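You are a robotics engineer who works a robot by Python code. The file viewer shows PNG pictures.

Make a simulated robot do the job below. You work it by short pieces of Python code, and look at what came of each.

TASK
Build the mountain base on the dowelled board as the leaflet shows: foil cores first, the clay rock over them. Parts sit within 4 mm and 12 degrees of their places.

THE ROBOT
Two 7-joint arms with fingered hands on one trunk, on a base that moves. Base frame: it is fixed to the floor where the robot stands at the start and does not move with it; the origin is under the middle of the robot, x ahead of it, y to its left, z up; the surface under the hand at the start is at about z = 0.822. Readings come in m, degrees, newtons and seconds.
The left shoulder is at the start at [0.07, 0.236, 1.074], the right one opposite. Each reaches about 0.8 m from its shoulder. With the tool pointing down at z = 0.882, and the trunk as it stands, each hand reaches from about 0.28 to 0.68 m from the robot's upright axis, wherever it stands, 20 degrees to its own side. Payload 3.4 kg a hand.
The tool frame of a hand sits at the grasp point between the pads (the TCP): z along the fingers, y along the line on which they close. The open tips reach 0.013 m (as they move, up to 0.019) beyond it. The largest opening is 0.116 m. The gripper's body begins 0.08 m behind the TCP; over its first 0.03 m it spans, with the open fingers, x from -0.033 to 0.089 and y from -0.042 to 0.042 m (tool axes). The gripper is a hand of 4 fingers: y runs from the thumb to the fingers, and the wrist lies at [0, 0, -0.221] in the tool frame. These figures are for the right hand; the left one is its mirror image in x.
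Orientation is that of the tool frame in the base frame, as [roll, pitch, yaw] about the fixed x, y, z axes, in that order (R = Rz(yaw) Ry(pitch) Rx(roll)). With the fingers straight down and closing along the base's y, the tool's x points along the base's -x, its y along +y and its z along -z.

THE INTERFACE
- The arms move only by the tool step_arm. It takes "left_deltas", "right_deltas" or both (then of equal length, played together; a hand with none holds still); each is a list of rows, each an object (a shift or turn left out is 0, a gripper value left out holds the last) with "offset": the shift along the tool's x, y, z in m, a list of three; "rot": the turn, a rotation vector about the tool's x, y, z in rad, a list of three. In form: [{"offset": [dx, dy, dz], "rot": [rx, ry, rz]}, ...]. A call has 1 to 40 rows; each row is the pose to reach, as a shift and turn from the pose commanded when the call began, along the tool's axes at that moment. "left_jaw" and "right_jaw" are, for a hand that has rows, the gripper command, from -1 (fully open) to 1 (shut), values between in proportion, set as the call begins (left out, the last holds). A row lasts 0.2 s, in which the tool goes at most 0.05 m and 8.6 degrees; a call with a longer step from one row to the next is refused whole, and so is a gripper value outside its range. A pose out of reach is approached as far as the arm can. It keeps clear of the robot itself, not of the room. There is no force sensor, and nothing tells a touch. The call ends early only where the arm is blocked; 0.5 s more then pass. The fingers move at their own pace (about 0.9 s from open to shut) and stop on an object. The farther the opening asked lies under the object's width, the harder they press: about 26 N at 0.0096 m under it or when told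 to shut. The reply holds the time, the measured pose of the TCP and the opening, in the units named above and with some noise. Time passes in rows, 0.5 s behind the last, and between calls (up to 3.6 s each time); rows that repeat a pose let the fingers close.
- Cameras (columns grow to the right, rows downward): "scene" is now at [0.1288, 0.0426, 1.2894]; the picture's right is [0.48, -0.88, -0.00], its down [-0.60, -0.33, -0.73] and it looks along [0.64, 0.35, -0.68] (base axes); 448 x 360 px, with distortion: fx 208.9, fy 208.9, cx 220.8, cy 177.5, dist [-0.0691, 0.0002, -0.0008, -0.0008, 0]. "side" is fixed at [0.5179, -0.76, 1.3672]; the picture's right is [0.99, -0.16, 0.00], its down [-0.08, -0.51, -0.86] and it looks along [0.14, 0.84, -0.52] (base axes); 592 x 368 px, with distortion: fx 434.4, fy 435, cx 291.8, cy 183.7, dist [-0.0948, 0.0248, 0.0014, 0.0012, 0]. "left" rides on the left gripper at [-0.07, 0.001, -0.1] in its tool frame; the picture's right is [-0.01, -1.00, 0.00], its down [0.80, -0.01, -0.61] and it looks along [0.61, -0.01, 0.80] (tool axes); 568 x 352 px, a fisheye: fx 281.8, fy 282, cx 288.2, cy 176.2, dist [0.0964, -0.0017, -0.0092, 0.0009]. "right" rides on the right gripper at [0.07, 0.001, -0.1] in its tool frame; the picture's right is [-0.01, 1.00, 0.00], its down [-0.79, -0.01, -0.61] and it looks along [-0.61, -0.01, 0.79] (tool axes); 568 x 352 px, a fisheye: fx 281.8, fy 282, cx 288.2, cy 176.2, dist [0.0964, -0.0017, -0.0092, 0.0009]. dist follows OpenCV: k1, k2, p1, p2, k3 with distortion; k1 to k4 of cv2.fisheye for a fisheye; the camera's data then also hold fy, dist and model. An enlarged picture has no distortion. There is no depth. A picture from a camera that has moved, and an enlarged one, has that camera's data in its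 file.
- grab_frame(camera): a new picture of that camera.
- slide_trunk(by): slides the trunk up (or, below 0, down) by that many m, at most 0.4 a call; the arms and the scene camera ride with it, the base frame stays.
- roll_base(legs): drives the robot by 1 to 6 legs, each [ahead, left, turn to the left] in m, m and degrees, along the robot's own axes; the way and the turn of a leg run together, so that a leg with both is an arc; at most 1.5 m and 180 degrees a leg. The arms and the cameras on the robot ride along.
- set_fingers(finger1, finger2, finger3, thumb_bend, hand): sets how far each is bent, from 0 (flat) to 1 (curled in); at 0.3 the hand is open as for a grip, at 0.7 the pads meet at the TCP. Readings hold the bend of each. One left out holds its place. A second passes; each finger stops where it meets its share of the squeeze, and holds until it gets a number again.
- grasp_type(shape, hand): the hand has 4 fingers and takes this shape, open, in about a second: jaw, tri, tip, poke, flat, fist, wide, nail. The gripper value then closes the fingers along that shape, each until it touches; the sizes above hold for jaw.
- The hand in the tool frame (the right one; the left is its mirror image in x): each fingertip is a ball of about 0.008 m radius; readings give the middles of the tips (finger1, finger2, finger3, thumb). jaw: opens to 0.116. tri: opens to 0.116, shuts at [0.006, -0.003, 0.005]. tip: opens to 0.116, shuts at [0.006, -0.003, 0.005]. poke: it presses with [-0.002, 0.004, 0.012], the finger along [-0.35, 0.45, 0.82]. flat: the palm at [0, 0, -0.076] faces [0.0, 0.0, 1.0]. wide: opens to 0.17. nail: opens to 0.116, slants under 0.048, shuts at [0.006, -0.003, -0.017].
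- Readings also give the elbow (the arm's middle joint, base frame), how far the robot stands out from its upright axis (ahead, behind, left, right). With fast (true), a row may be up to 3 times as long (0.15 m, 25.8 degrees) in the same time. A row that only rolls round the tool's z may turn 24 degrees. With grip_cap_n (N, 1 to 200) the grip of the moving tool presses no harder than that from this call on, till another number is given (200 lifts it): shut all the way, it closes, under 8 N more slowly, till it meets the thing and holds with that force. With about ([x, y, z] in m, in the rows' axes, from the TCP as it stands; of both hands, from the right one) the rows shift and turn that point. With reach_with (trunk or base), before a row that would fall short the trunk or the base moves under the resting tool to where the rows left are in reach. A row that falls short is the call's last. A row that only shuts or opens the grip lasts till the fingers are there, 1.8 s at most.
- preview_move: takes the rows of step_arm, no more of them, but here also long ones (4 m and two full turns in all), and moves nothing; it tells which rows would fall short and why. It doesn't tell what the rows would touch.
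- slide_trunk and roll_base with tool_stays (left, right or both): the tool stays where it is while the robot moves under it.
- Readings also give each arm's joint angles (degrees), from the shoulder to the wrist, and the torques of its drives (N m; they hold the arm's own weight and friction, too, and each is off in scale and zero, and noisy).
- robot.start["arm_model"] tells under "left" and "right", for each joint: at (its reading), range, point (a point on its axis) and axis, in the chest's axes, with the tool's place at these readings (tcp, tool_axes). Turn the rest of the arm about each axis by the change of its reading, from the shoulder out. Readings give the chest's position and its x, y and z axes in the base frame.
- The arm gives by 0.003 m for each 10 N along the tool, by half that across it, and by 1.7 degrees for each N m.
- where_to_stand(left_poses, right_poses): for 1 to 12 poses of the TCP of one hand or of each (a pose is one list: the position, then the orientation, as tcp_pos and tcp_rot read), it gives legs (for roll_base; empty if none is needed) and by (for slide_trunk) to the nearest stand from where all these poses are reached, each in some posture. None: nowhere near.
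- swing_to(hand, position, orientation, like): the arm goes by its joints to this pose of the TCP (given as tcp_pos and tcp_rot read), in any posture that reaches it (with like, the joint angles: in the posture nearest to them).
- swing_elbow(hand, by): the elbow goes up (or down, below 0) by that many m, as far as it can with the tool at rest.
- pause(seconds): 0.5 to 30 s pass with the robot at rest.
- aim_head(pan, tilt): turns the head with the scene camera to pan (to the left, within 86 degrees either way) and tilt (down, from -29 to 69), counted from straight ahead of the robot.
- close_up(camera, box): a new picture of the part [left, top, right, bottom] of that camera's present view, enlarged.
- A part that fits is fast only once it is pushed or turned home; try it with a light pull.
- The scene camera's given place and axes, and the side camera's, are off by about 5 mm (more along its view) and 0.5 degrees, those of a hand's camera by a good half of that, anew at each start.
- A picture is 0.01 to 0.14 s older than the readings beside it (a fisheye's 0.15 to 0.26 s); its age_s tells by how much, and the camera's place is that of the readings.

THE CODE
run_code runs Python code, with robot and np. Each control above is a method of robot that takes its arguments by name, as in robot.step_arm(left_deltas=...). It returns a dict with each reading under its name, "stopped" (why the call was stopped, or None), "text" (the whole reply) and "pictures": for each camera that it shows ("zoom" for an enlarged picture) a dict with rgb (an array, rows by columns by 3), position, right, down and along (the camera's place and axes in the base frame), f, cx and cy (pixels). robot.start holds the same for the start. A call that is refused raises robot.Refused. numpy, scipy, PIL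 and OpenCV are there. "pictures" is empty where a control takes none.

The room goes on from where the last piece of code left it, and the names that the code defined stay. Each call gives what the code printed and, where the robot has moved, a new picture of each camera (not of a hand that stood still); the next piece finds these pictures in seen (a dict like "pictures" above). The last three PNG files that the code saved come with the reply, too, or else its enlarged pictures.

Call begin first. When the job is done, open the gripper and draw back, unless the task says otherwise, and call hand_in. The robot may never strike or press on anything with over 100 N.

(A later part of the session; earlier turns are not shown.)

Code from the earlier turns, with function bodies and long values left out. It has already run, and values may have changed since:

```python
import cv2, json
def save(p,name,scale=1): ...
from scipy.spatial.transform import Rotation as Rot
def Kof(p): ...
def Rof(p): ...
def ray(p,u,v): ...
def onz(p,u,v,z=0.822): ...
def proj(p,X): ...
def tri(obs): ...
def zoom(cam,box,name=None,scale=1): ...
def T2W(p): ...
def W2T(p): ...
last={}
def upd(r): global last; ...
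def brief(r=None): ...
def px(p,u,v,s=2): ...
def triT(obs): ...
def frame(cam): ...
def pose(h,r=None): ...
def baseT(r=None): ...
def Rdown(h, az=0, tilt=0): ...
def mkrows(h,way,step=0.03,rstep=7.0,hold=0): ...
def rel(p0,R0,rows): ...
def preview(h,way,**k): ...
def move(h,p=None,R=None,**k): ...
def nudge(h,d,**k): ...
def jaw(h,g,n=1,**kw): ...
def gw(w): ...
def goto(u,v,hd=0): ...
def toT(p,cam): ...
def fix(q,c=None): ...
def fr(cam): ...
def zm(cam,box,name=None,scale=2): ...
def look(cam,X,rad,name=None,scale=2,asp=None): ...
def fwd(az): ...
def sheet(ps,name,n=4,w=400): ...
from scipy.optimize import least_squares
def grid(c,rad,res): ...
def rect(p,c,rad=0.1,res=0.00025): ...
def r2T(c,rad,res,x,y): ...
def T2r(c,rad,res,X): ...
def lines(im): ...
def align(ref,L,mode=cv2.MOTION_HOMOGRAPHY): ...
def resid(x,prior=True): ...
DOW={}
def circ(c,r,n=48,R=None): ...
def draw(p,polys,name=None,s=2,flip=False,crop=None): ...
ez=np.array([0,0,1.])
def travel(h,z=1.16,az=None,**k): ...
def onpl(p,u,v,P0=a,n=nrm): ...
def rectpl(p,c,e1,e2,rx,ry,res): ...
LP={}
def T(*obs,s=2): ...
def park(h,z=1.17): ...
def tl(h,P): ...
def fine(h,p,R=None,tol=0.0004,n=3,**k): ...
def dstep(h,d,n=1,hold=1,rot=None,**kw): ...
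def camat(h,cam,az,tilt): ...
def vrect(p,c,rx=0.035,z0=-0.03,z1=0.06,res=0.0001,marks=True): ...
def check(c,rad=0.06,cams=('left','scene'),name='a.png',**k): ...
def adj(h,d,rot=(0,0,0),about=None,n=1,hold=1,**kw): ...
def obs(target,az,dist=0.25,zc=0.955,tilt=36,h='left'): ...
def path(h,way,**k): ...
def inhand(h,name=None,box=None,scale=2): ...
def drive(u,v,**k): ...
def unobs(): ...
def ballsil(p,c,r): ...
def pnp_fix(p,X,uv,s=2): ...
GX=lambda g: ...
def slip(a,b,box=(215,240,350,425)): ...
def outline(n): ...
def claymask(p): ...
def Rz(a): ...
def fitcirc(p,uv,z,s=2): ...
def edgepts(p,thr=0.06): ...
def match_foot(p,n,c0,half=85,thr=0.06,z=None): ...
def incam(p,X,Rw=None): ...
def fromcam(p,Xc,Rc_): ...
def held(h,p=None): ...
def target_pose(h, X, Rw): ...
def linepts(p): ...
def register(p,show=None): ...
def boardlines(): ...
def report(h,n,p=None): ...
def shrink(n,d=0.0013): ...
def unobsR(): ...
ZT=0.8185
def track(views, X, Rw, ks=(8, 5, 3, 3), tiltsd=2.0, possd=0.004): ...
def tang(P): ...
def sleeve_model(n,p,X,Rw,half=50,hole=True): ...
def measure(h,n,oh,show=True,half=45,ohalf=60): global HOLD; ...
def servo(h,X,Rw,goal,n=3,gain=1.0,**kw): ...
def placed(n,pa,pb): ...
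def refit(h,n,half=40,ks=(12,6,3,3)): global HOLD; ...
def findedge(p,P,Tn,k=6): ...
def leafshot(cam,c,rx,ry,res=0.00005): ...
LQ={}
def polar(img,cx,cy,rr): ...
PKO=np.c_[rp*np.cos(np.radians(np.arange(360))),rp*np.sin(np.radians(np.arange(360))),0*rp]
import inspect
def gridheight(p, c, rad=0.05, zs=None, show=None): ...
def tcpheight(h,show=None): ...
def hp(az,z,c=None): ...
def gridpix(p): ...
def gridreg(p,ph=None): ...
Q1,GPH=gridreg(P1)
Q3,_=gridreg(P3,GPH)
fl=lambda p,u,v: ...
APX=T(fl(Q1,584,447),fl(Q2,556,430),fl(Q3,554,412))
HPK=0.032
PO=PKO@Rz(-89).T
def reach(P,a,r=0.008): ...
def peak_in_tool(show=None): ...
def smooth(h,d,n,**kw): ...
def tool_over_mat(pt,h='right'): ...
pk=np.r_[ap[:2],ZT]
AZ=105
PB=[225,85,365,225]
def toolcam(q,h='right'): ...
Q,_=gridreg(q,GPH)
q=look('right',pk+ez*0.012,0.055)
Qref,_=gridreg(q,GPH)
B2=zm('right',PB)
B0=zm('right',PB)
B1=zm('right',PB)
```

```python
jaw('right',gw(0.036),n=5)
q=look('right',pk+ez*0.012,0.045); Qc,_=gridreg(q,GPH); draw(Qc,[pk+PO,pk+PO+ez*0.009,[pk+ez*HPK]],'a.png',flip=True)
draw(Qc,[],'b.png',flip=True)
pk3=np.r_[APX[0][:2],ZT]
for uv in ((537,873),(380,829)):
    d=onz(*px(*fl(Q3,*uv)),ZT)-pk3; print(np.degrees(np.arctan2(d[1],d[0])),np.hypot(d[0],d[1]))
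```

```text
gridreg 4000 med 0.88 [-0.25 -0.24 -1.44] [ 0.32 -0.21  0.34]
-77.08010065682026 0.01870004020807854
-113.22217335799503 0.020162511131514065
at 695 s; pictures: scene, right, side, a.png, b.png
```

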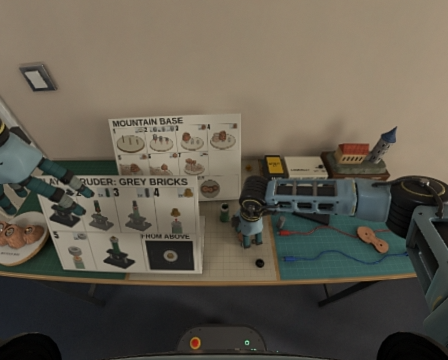

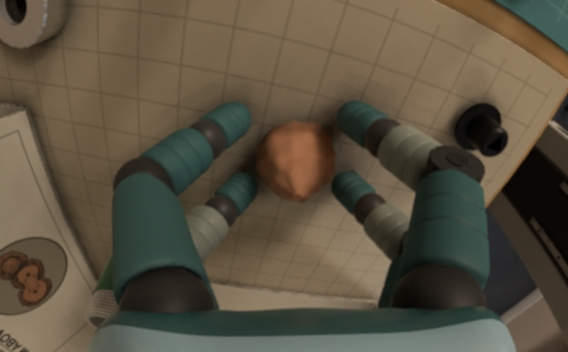

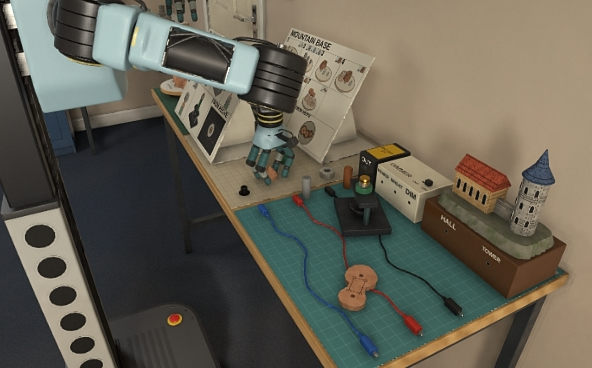

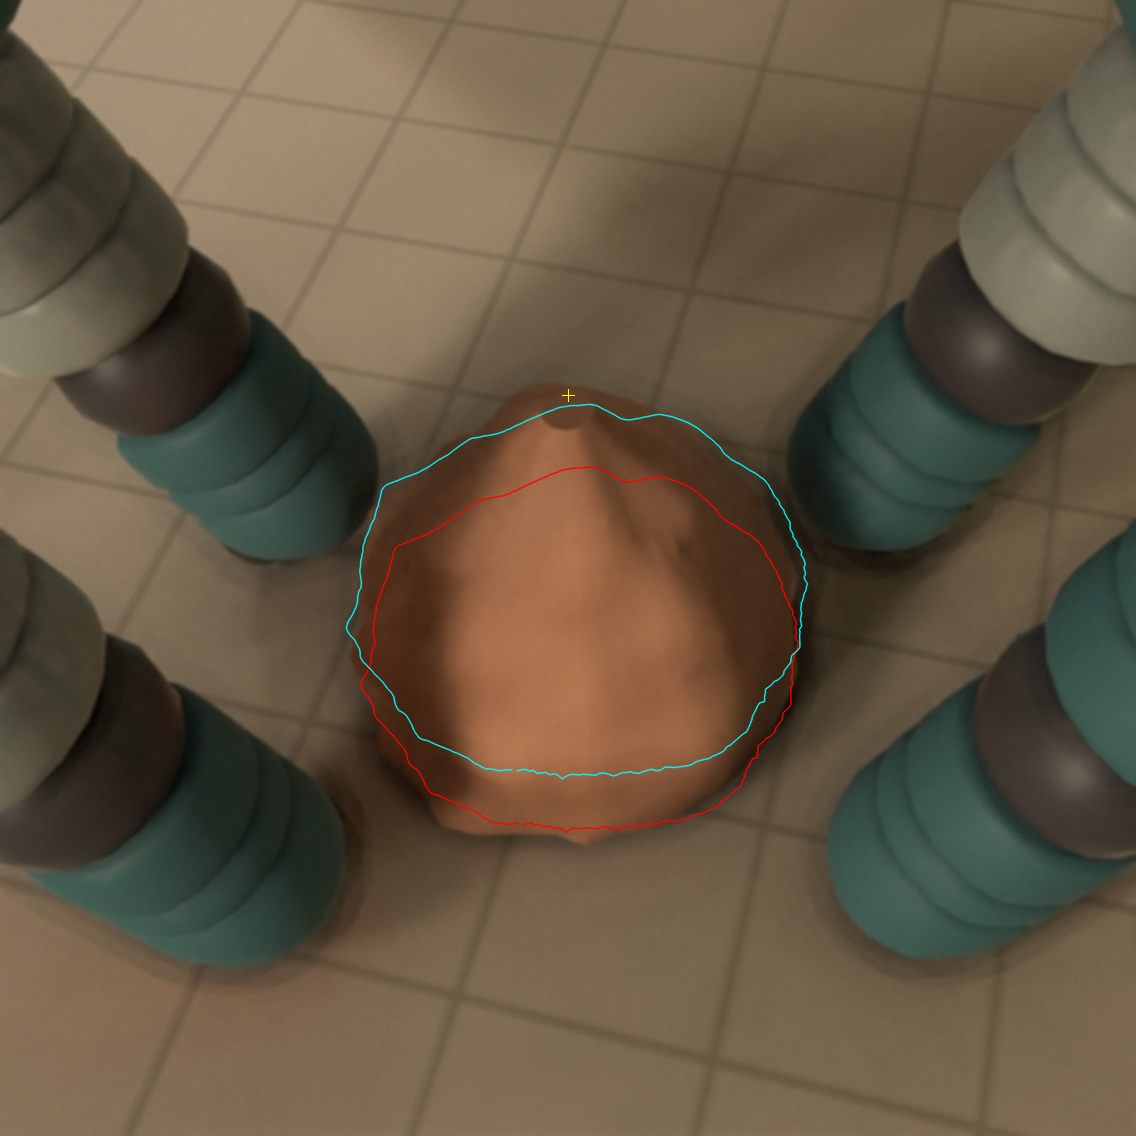

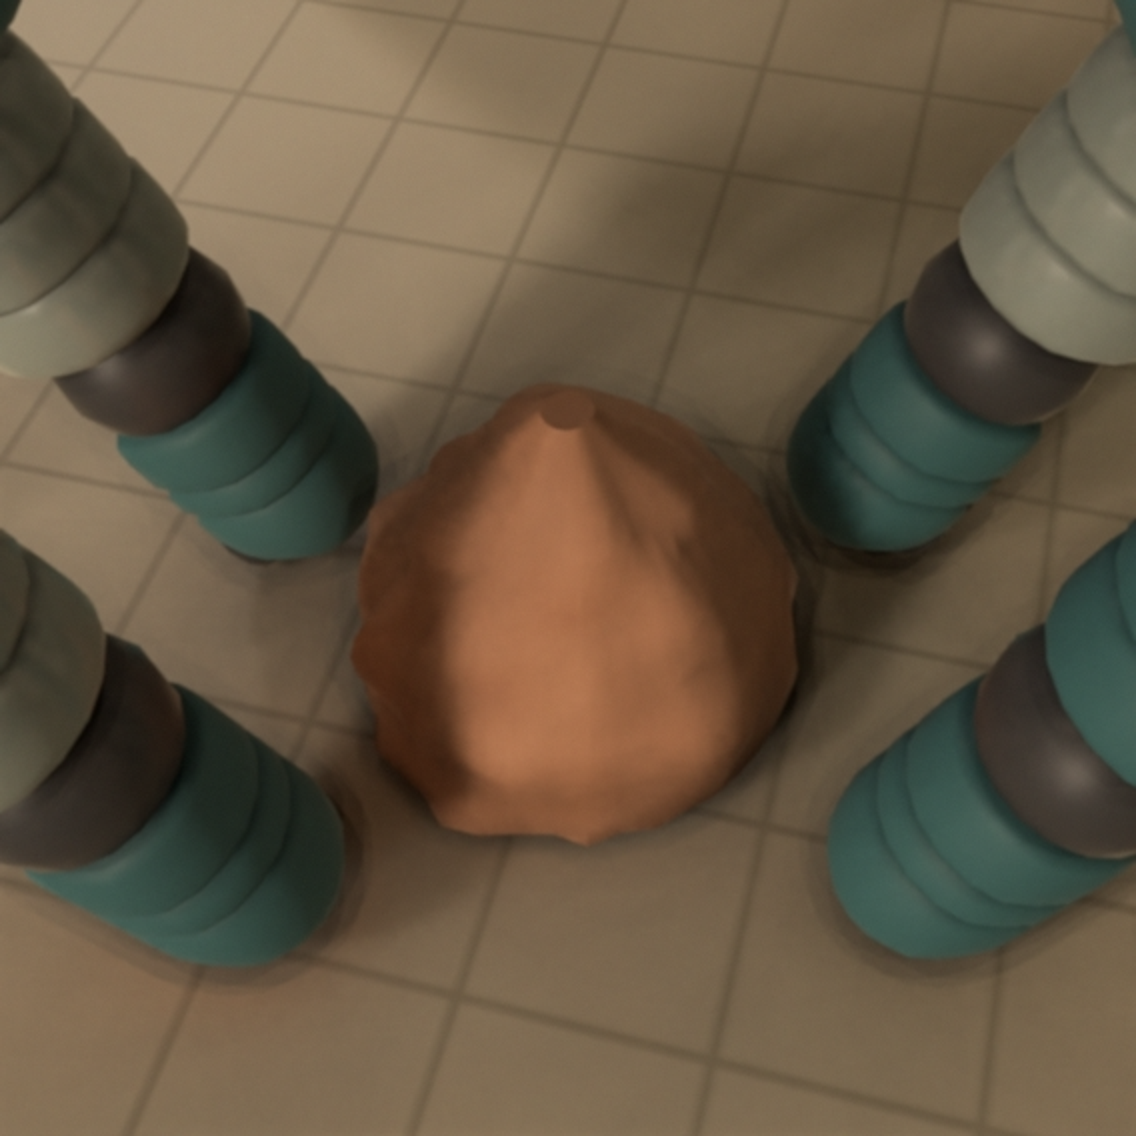

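```python
ap=onz(*px(*fl(Qc,567,410)),ZT+HPK); pk=np.r_[ap[:2],ZT]; print(pk)
for uv in ((585,843),(443,826)):
    d=onz(*px(*fl(Qc,*uv)),ZT)-pk; print(np.degrees(np.arctan2(d[1],d[0])),np.hypot(d[0],d[1]))
print(type(LQ),type(LP))
for nm,L_ in (('LQ',LQ),('LP',LP)):
    if isinstance(L_,dict): print(nm,[(k,(v['rgb'].shape if isinstance(v,dict) and 'rgb' in v else getattr(v,'shape',type(v)))) for k,v in L_.items()])
    elif isinstance(L_,list): print(nm,[(v['rgb'].shape if isinstance(v,dict) else getattr(v,'shape',type(v))) for v in L_])
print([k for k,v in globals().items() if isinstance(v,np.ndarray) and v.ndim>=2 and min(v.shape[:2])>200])
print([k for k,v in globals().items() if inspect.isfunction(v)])
```

```text
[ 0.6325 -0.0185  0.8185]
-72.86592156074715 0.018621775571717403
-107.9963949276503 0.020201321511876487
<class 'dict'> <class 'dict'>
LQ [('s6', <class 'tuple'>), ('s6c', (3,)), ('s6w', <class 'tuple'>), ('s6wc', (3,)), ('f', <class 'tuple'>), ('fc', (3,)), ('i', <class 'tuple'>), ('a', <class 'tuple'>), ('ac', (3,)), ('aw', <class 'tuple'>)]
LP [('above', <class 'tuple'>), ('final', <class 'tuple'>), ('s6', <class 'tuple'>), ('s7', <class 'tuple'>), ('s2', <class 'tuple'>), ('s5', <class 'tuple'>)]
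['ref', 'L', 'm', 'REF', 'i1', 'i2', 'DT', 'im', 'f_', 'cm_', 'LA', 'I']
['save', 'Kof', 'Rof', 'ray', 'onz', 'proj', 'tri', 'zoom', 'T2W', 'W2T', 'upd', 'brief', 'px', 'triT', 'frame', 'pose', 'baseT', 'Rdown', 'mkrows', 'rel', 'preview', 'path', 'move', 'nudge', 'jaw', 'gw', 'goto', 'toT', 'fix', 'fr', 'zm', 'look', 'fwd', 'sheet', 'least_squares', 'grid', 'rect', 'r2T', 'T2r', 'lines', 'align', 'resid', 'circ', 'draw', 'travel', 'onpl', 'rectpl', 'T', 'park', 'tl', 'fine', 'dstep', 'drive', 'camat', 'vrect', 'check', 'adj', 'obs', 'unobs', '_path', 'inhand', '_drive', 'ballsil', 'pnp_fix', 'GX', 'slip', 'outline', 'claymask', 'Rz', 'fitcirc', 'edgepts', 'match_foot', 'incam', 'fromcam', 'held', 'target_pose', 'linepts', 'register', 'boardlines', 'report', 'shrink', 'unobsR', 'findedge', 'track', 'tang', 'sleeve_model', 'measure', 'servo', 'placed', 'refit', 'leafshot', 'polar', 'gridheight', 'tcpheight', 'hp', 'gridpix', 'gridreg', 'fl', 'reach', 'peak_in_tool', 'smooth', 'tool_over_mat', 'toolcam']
at 695 s; pictures: none, as the robot has not moved
```

```python
p,R=pose('right')
print(adj('right',[0,0,0],rot=[0,0,6],about=R@np.array([-0.005,0,0]),n=3,hold=2)); brief()
q=look('right',pk+ez*0.012,0.045); Qref,_=gridreg(q,GPH); print('cam height',Qref['position'][2]-ZT, 'before',Qc['position'][2]-ZT)
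PO=PKO@Rz(-84.3).T; draw(Qref,[pk+PO,pk+PO+ez*0.009,[pk+ez*HPK]],'b.png',flip=True)
HOLD0=incam(Qref,pk,Rz(-84.3+91))   # part frame = goal orientation
B0=zm('right',PB)
upd(robot.set_fingers(finger1=0.695,thumb_bend=0.695,hand='right')); print(last['right_bend'],last['right_fingertips'])
B1=zm('right',PB)
upd(robot.set_fingers(finger2=0.72,finger3=0.72,hand='right')); print(last['right_bend'],last['right_fingertips'])
upd(robot.pause(seconds=0.8)); print(last['right_bend'],last['right_fingertips'])
B2=zm('right',PB)
save(np.hstack([B['rgb'][::-1,::-1] for B in (B0,B1,B2)]),'a.png')
```

```text
[ 0.0007  0.0005 -0.001 ]
t 696.3 stopped None base [0.1892, 0.1214, 17.6] baseT [0.2172 0.0581] chest z 1.2502
  left T [0.5468 0.3595 1.1669] rpyT [179.9   0.    0.1] w 0.1159 q [97.4, 82.5, -67.8, 129.8, 110.7, -111.6, -38.0]
  right T [ 0.6354 -0.0243  0.836 ] rpyT [180.    0.2 -68.7] w 0.0351 q [72.2, 29.2, -103.2, 97.2, -109.1, 70.7, 51.5]
gridreg 4000 med 0.82 [-0.65 -0.67 -0.43] [ 0.34 -0.27  0.26]
cam height 0.11765807894647784 before 0.11732641509621267
[0.69, 0.58, 0.57, 0.69] [[0.019, 0.0091, 0.005], [-0.0184, 0.0261, 0.0041], [-0.0194, -0.0258, 0.0046], [0.0187, -0.0086, 0.0049]]
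[0.69, 0.61, 0.6, 0.69] [[0.0191, 0.01, 0.0052], [-0.0187, 0.0206, 0.0061], [-0.0192, -0.0215, 0.0058], [0.0195, -0.01, 0.0051]]
[0.69, 0.61, 0.6, 0.69] [[0.0191, 0.01, 0.0052], [-0.0189, 0.0196, 0.0058], [-0.0192, -0.0215, 0.0058], [0.0195, -0.01, 0.0051]]
at 700 s; pictures: scene, right, side, b.png, a.png
```

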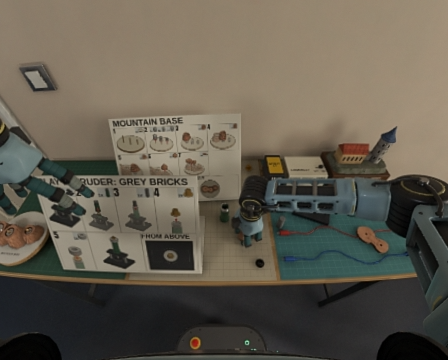

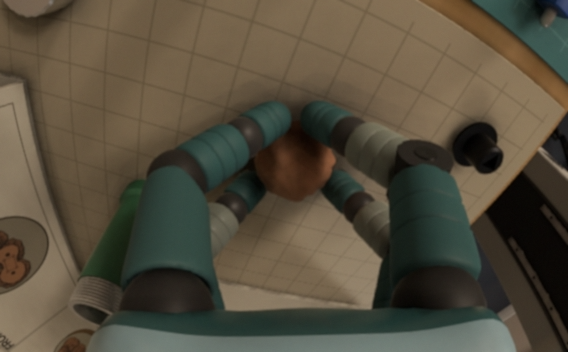

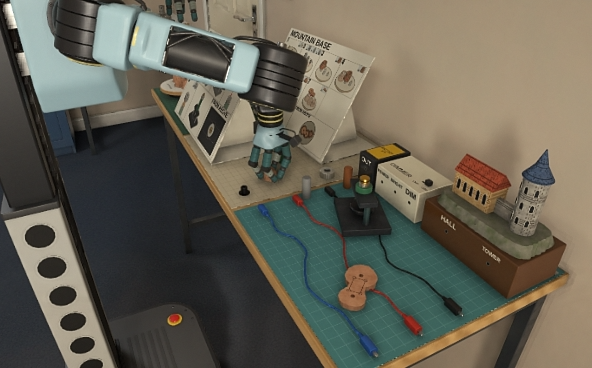

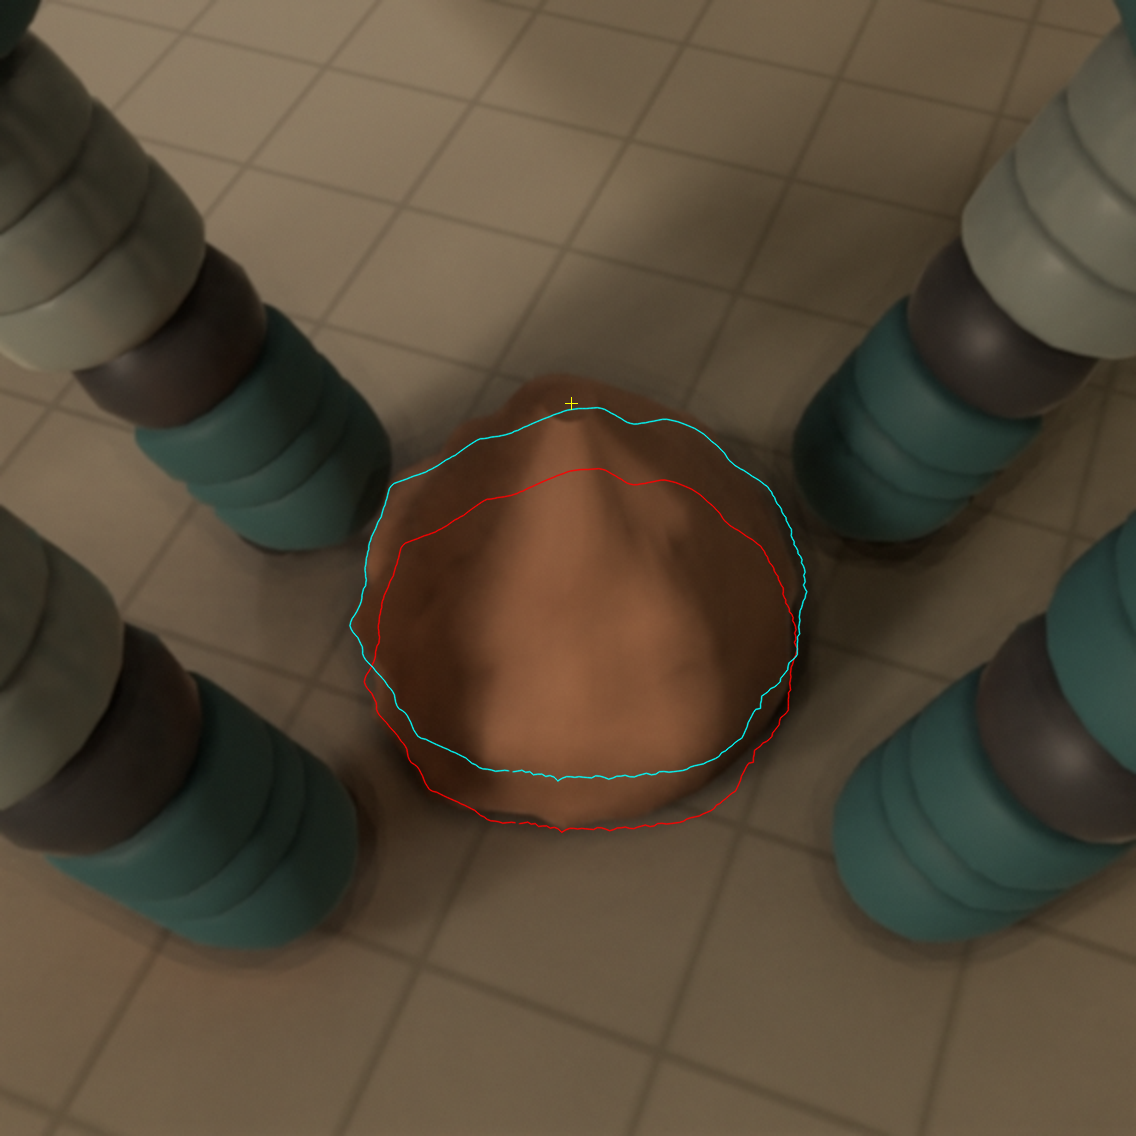

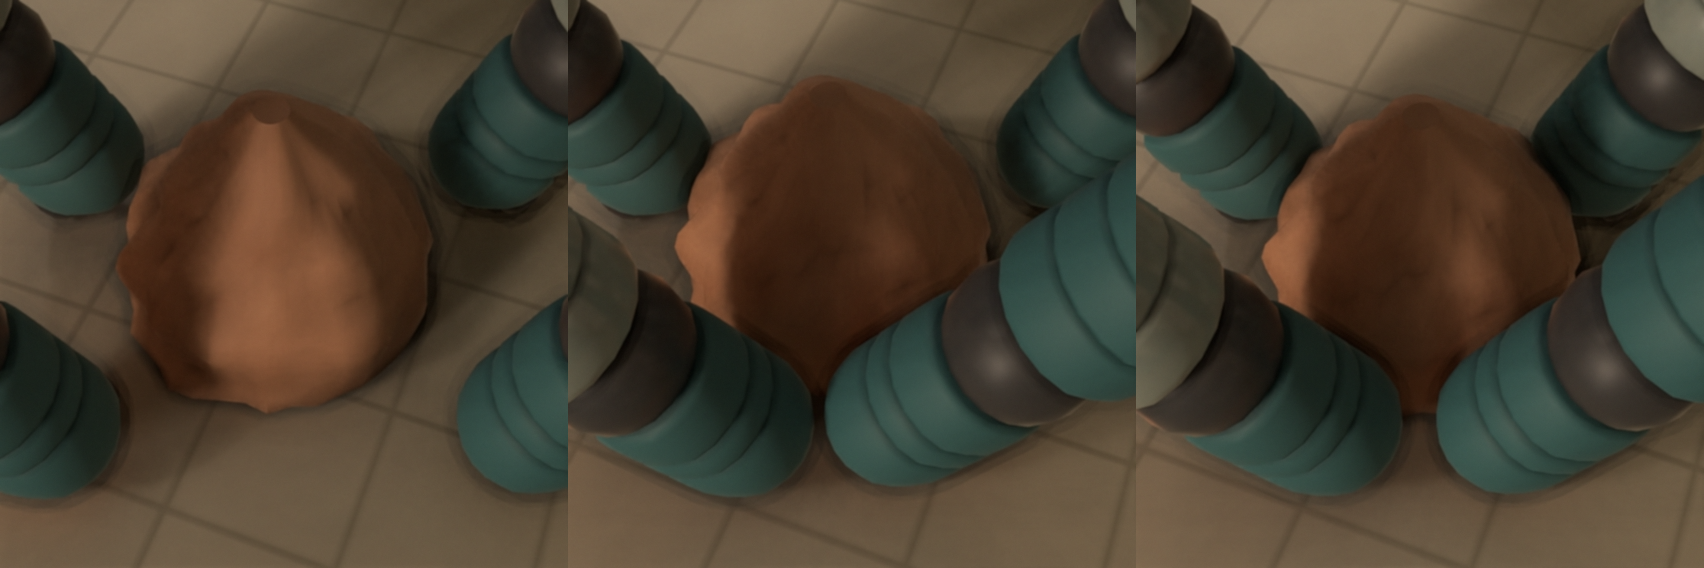

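```python
def gam(im,g=0.7): return np.clip(255*(im/255.)**g,0,255).astype(np.uint8)
print(dstep('right',[0,0,0.008],n=3,hold=2)); upd(robot.pause(seconds=1.0)); print(last['right_bend'],last['right_fingertips'])
B3=zm('right',PB)
for k in range(2):
    dstep('right',[0,0,0.03],n=2,hold=0); dstep('right',[0,0,-0.03],n=2,hold=0)
    dstep('right',[0,0.025,0],n=1,hold=0); dstep('right',[0,-0.025,0],n=1,hold=0)
upd(robot.pause(seconds=6)); print(last['right_bend'],last['right_fingertips'])
B4=zm('right',PB)
save(gam(np.hstack([B['rgb'][::-1,::-1] for B in (B2,B3,B4)])),'a.png')
A3=look('side',pk+ez*0.02,0.05,'c.png'); brief()
```

```text
[-0.0003  0.0008  0.0071]
[0.69, 0.61, 0.6, 0.68] [[0.0191, 0.01, 0.0052], [-0.0189, 0.0196, 0.0058], [-0.0186, -0.021, 0.006], [0.0185, -0.0087, 0.004]]
[0.69, 0.61, 0.61, 0.68] [[0.0191, 0.01, 0.0052], [-0.0189, 0.0196, 0.0058], [-0.0186, -0.021, 0.006], [0.0185, -0.0087, 0.004]]
t 714.9 stopped None base [0.1892, 0.1214, 17.6] baseT [0.2172 0.0581] chest z 1.2519
  left T [0.5454 0.3597 1.1678] rpyT [179.9   0.    0.1] w 0.1159 q [97.1, 82.7, -67.9, 130.1, 110.4, -111.2, -38.1]
  right T [ 0.6353 -0.0249  0.8452] rpyT [180.    0.2 -68.7] w 0.0039 q [73.5, 29.5, -103.7, 98.0, -108.2, 70.8, 51.9]
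at 715 s; pictures: scene, right, side, a.png, c.png
```

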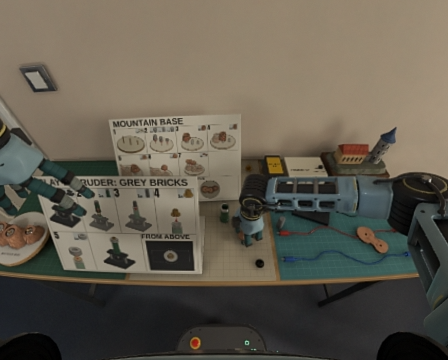

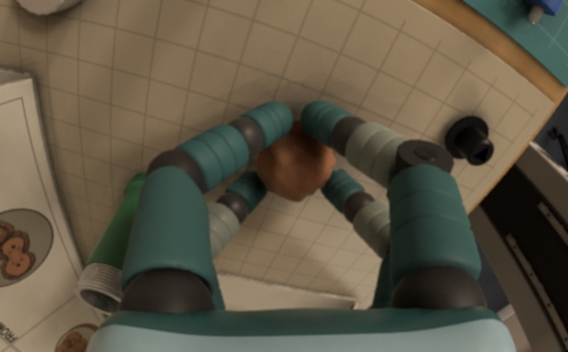

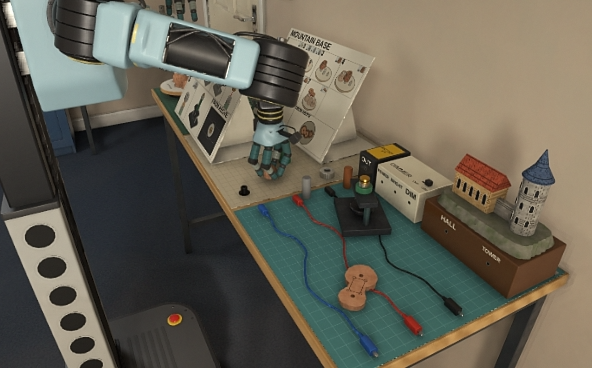

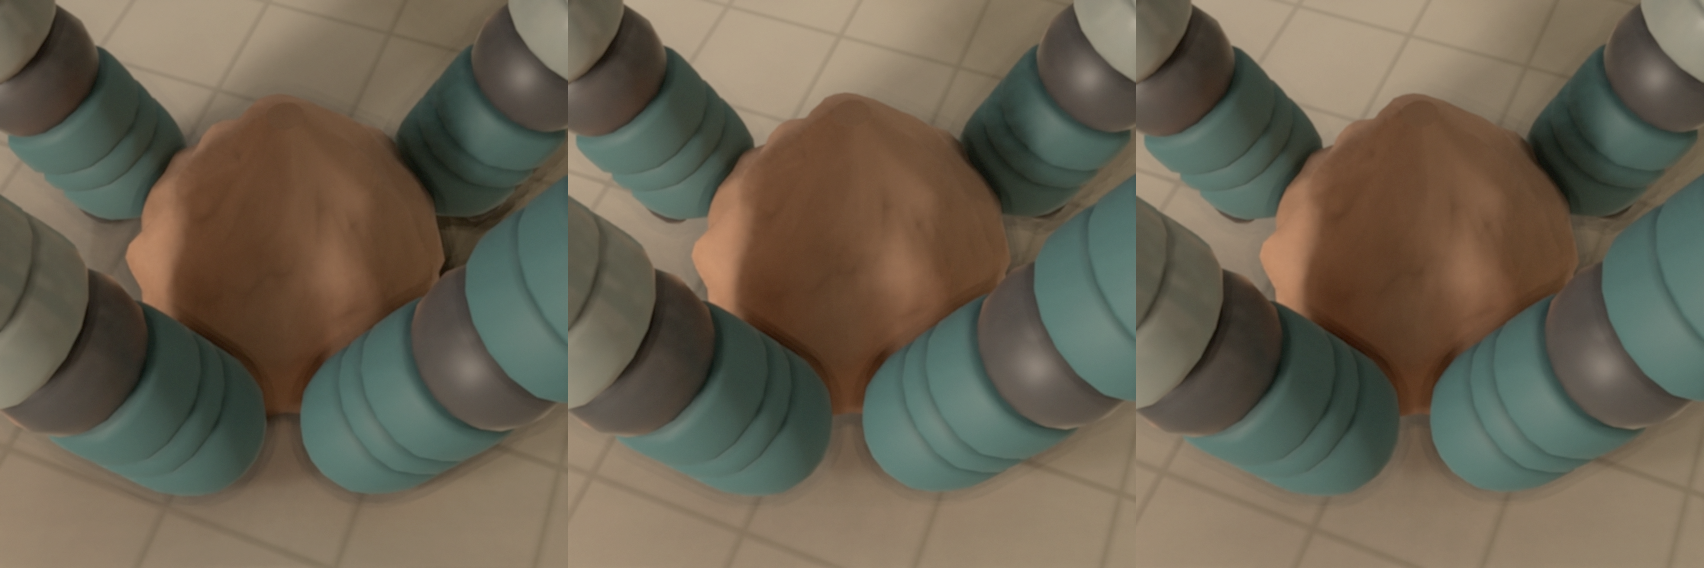

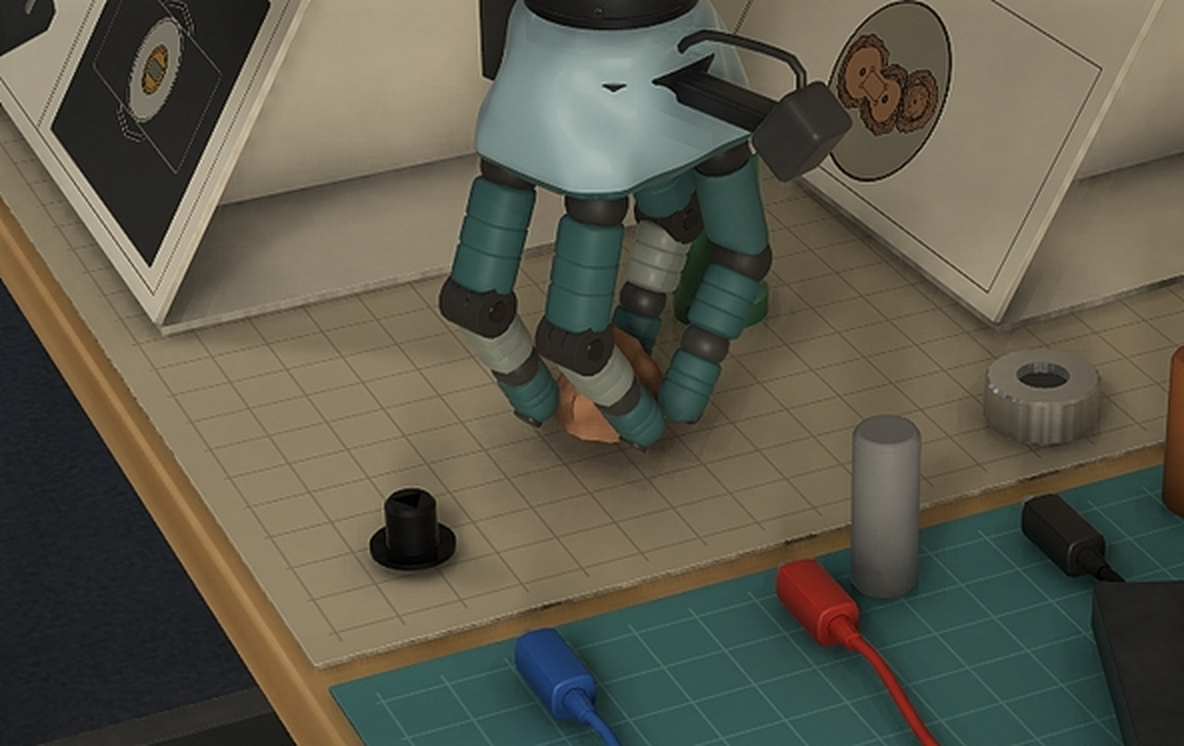

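```python
def big(p,s=2,g=0.6,box=None):
    im=gam(p['rgb'][::-1,::-1],g); im=cv2.resize(im,None,fx=s,fy=s,interpolation=cv2.INTER_CUBIC)
    return im
a=big(B0)[120:900,180:960]; b=big(B4)[120:900,180:960]
save(np.hstack([a,b]),'a.png')
```

```text
at 715 s; pictures: a.png
```

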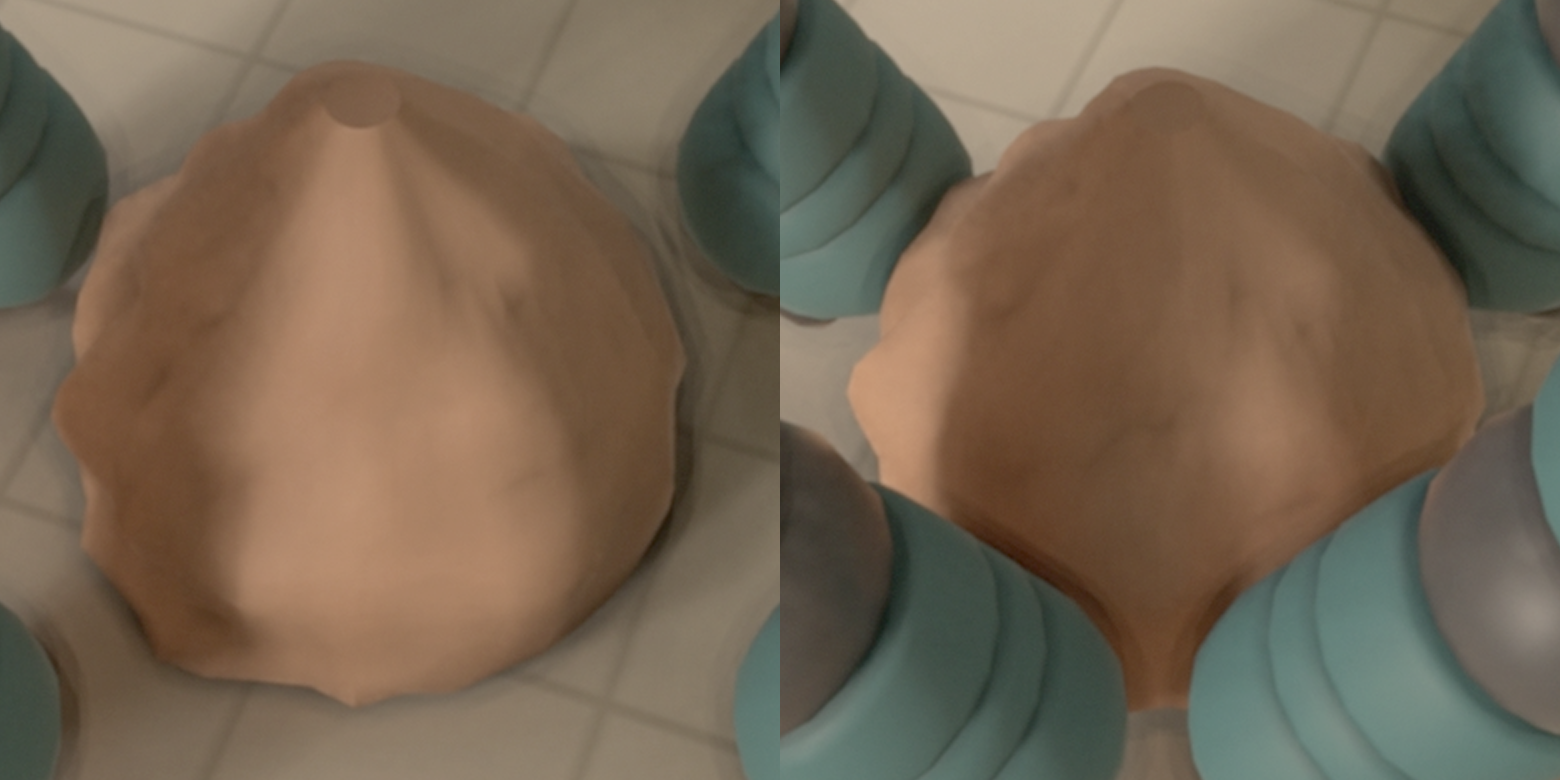

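```python
def cp(p,x,y): return px(*fl(p,x+180,y+120))
# B0 in the grid frame: same camera place as Qref
qraw=q; X0,R0=fromcam(qraw,*HOLD0)
feat0=[((362,101),0.032),((54,412),0.008),((686,368),0.008),((178,173),0.012)]
feat4=[(386,107),(68,390),(703,402),(215,171)]
FP=[]
for (uv,z) in feat0:
    pp,u,v=cp(B0,*uv); d=ray(pp,u,v); o=pp['position']
    d=d[1] if isinstance(d,tuple) else d
    s=((X0+R0[:,2]*z-o)@R0[:,2])/(d@R0[:,2]); FP.append(R0.T@(o+s*d-X0))
FP=np.array(FP); print((FP*1000).round(1))
# pose in B4, starting from the same pose relative to the camera
Xs,Rs=fromcam(B4,*incam(B0,X0,R0))
uv4=np.array([cp(B4,*uv)[1:] for uv in feat4],float)
def res(x):
    Rw=Rot.from_rotvec(x[3:]).as_matrix()@Rs
    return np.r_[(proj(B4,Xs+x[:3]+FP@Rw.T)-uv4).ravel()/1.5,x[2]/0.0005,x[3:5]/np.radians(1.0)]
s_=least_squares(res,np.zeros(6),x_scale=[.001]*3+[.02]*3); print((s_.x[:3]*1000).round(2),np.degrees(s_.x[3:]).round(2),s_.fun.round(1))
X4=Xs+s_.x[:3]; R4=Rot.from_rotvec(s_.x[3:]).as_matrix()@Rs
print('peak rot vs goal',Rot.from_matrix(R4).as_rotvec(degrees=True).round(1))
p,R=pose('right'); print('foot in tool',(R.T@(X4-p)*1000).round(1))
HOLDB=incam(B4,X4,R4); BREF=B4
f0=fr('right'); HOLD=incam(f0,X4,R4)
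```

```text
[[ -0.1   0.   32. ]
 [-17.8  -7.9   8. ]
 [ 18.5   4.4   8. ]
 [-14.9   8.6  12. ]]
[ 1.08 -0.24 -0.17] [-0.81  0.19 -5.57] [ 0.2  0.1 -0.3 -1.   0.  -0.3  0.1  1.4 -0.3 -0.8  0.2]
peak rot vs goal [-1.1  0.6  0.8]
foot in tool [-5.  -0.6 17.4]
at 715 s; pictures: none, as the robot has not moved
```

```python
p,R=pose('right')
print(smooth('right',np.array([0.655,-0.03,1.17])-p,24)); brief()
B5=zm('right',PB)
save(gam(np.hstack([B['rgb'][::-1,::-1] for B in (B4,B5)])),'a.png')
c=tl('right',[-0.005,0,0.003])[0]; A2=look('scene',c,0.03,'b.png')
```

```text
[ 0.0197 -0.0052  0.3255]
t 720.8 stopped None base [0.1892, 0.1214, 17.6] baseT [0.2172 0.0581] chest z 1.2521
  left T [0.5454 0.3597 1.1678] rpyT [179.9   0.    0.1] w 0.1159 q [97.3, 82.6, -67.8, 129.9, 110.6, -111.5, -38.0]
  right T [ 0.655  -0.0302  1.1707] rpyT [180.    0.3 -68.7] w 0.0039 q [103.2, 31.3, -80.6, 98.9, -75.9, 103.8, 48.8]
at 721 s; pictures: scene, right, side, a.png, b.png
```

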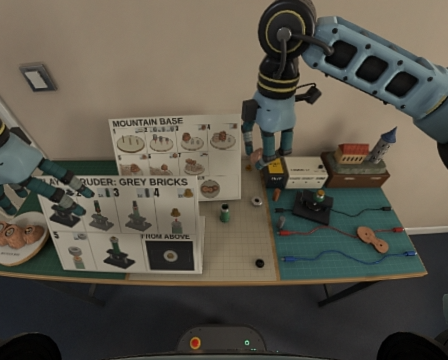

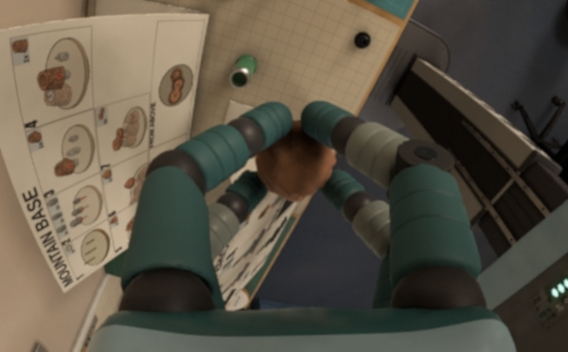

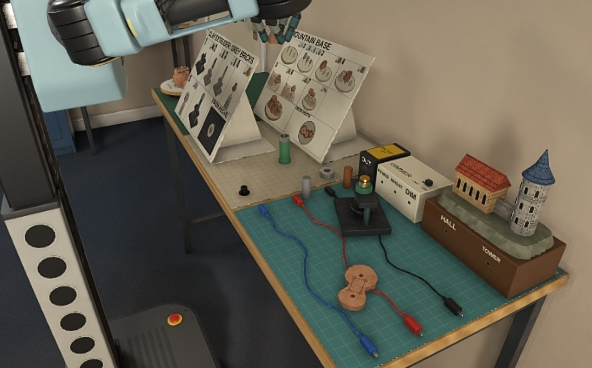

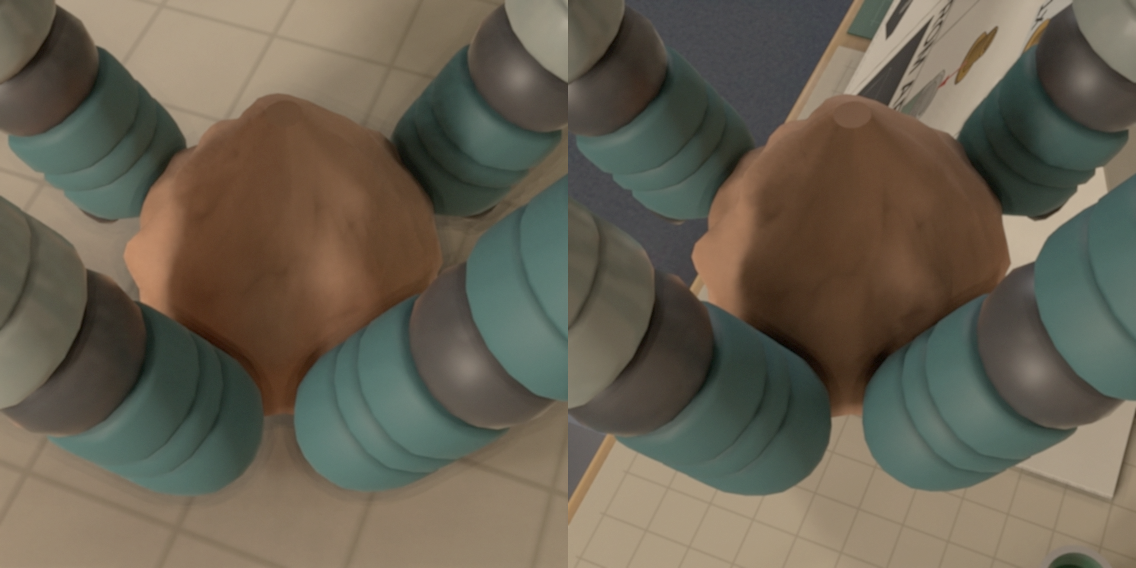

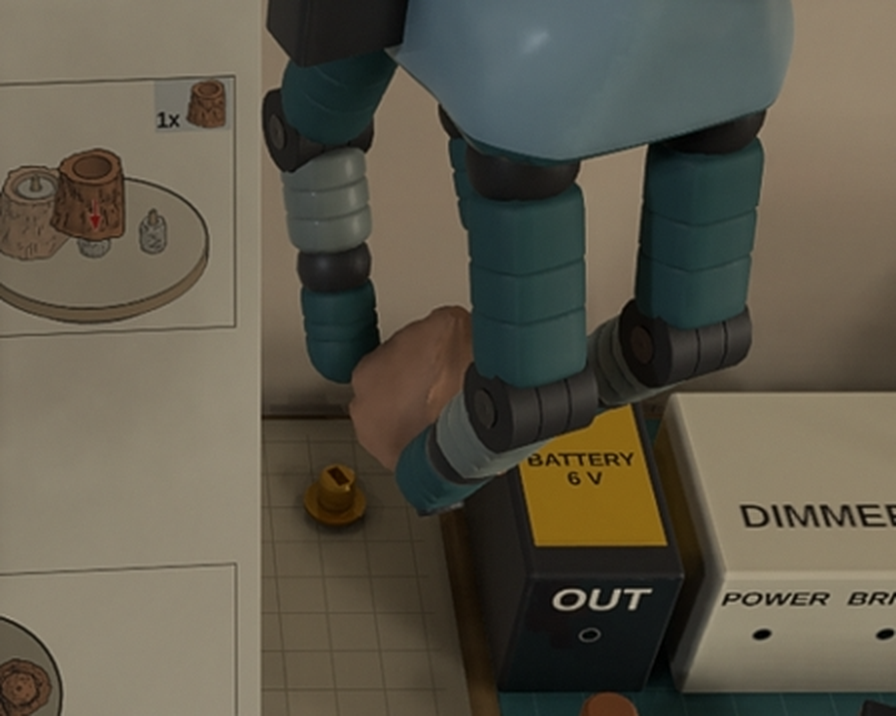

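```python
drive(0.105,0.73)
B6=zm('right',PB)
save(gam(np.hstack([B['rgb'][::-1,::-1] for B in (B5,B6)])),'a.png'); print(last['right_elbow'],last['left_elbow'])
```

```text
t 727.0 stopped None base [-0.121, 0.7259, 17.2] baseT [0.1054 0.7283] chest z 1.2523
  left T [0.4381 1.0313 1.1681] rpyT [-179.9    0.1   -0.1] w 0.1159 q [97.3, 82.6, -67.8, 129.9, 110.6, -111.5, -38.0]
  right T [0.5455 0.6414 1.1699] rpyT [-180.     0.3  -69.1] w 0.0039 q [103.2, 31.2, -80.6, 98.7, -75.9, 103.8, 48.8]
[0.2799, 0.4839, 1.3093] [-0.1477, 1.249, 1.2698]
at 727 s; pictures: scene, right, left, side, a.png
```

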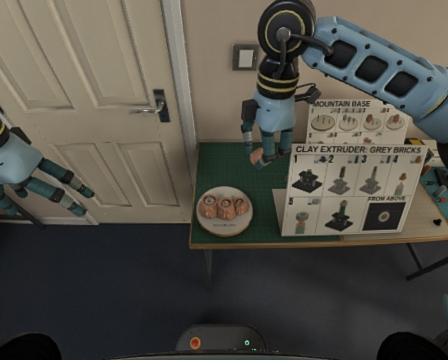

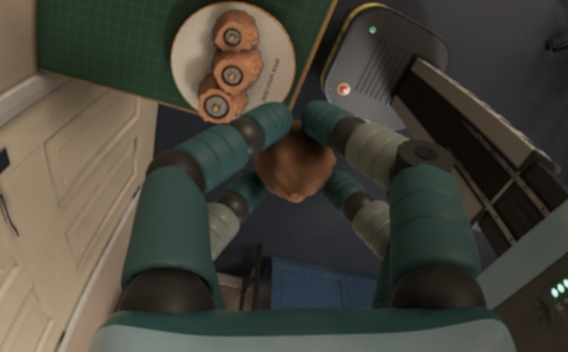

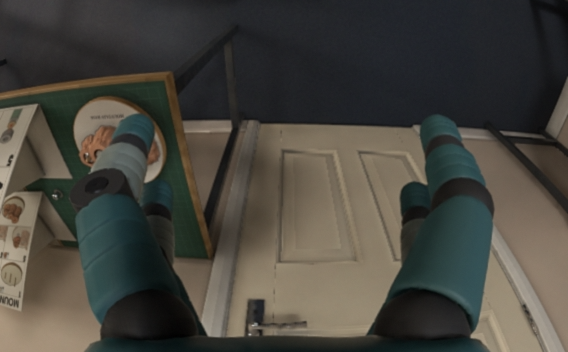

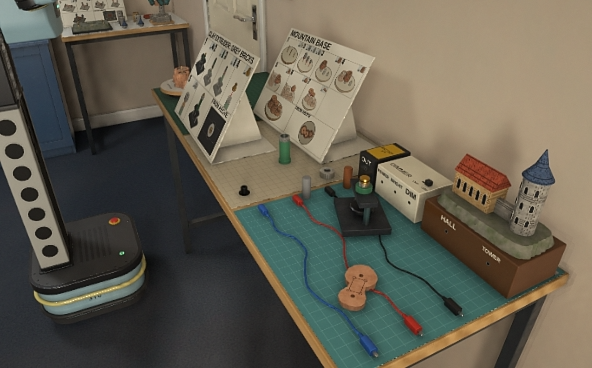

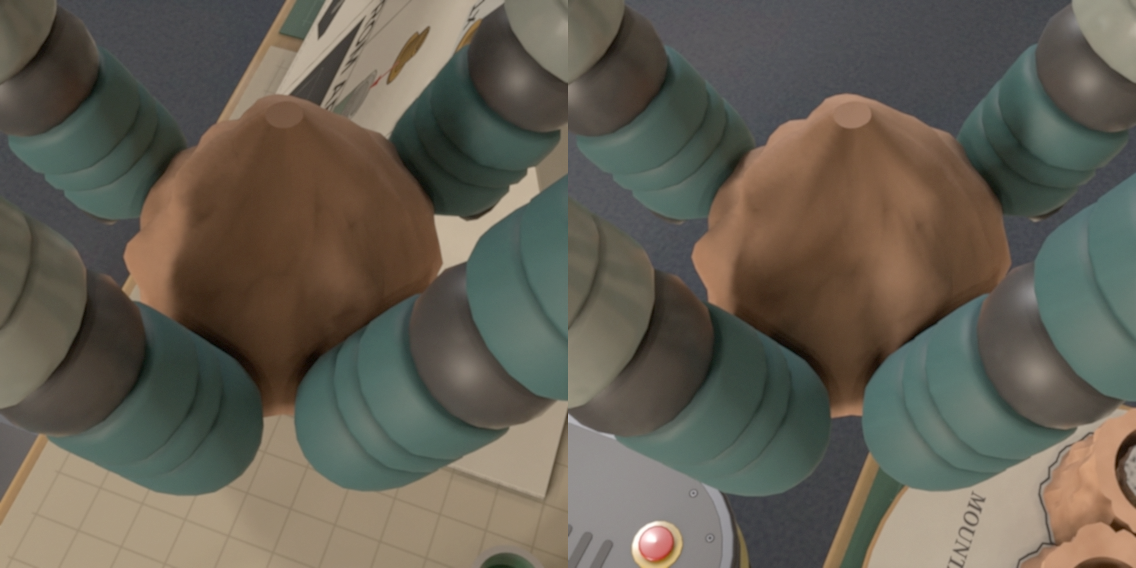

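```python
SEAT=DOW['S']+ez*0.028
pt,Rt=target_pose('right',SEAT+ez*0.045,np.eye(3)); print(pt,np.degrees(np.arctan2(-Rt[1,0],-Rt[0,0])))
way=[([pt[0],pt[1]+0.01,1.10],Rt),(pt,Rt)]
t_=preview('right',way); print(t_)
if 'every row' in t_:
    p,R=pose('right'); path('right',way,step=0.012); brief(); print(last['right_elbow'])
    B7=zm('right',PB); save(gam(np.hstack([B['rgb'][::-1,::-1] for B in (B6,B7)])),'a.png')
    for az in (17,10,0,-25):
        w=[([0.44,0.82,1.08],Rdown('left',0)),obs(SEAT,az,0.28,0.955,26,'left')]
        print(az,w[1][0],preview('left',w)[:300])
```

```text
[0.621  0.6579 0.944 ] 110.23879536739872
every row is in reach
right fingertips at the last pose, as now bent (base frame): [[0.397, 0.795, 0.939], [0.365, 0.819, 0.938], [0.398, 0.844, 0.939], [0.411, 0.807, 0.94]]
t 732.2 stopped None base [-0.121, 0.7259, 17.2] baseT [0.1054 0.7283] chest z 1.2523
  left T [0.4382 1.0315 1.1681] rpyT [180.    0.1  -0.1] w 0.1159 q [97.3, 82.6, -67.8, 130.0, 110.6, -111.5, -38.0]
  right T [0.6214 0.6579 0.9444] rpyT [-179.     1.2  -70. ] w 0.0039 q [82.2, 23.2, -94.2, 81.4, -95.9, 80.2, 38.4]
[0.2892, 0.5241, 1.2137]
17 [0.4549 0.6127 0.8958] every row is in reach
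left fingertips at the last pose, as now bent (base frame): [[0.273, 0.658, 0.883], [0.302, 0.677, 0.899], [0.226, 0.786, 0.9], [0.198, 0.766, 0.882]]
10 [0.45   0.6333 0.8958] every row is in reach
left fingertips at the last pose, as now bent (base frame): [[0.254, 0.673, 0.883], [0.285, 0.688, 0.899], [0.223, 0.806, 0.9], [0.193, 0.79, 0.882]]
0 [0.4474 0.6633 0.8958] every row is in reach
left fingertips at the last pose, as now bent (base frame): [[0.231, 0.699, 0.883], [0.264, 0.709, 0.899], [0.223, 0.835, 0.9], [0.191, 0.825, 0.882]]
-25 [0.4636 0.7366 0.8958] every row is in reach
left fingertips at the last pose, as now bent (base frame): [[0.195, 0.778, 0.883], [0.229, 0.772, 0.899], [0.246, 0.904, 0.9], [0.212, 0.909, 0.883]]
at 732 s; pictures: scene, right, side, a.png
```

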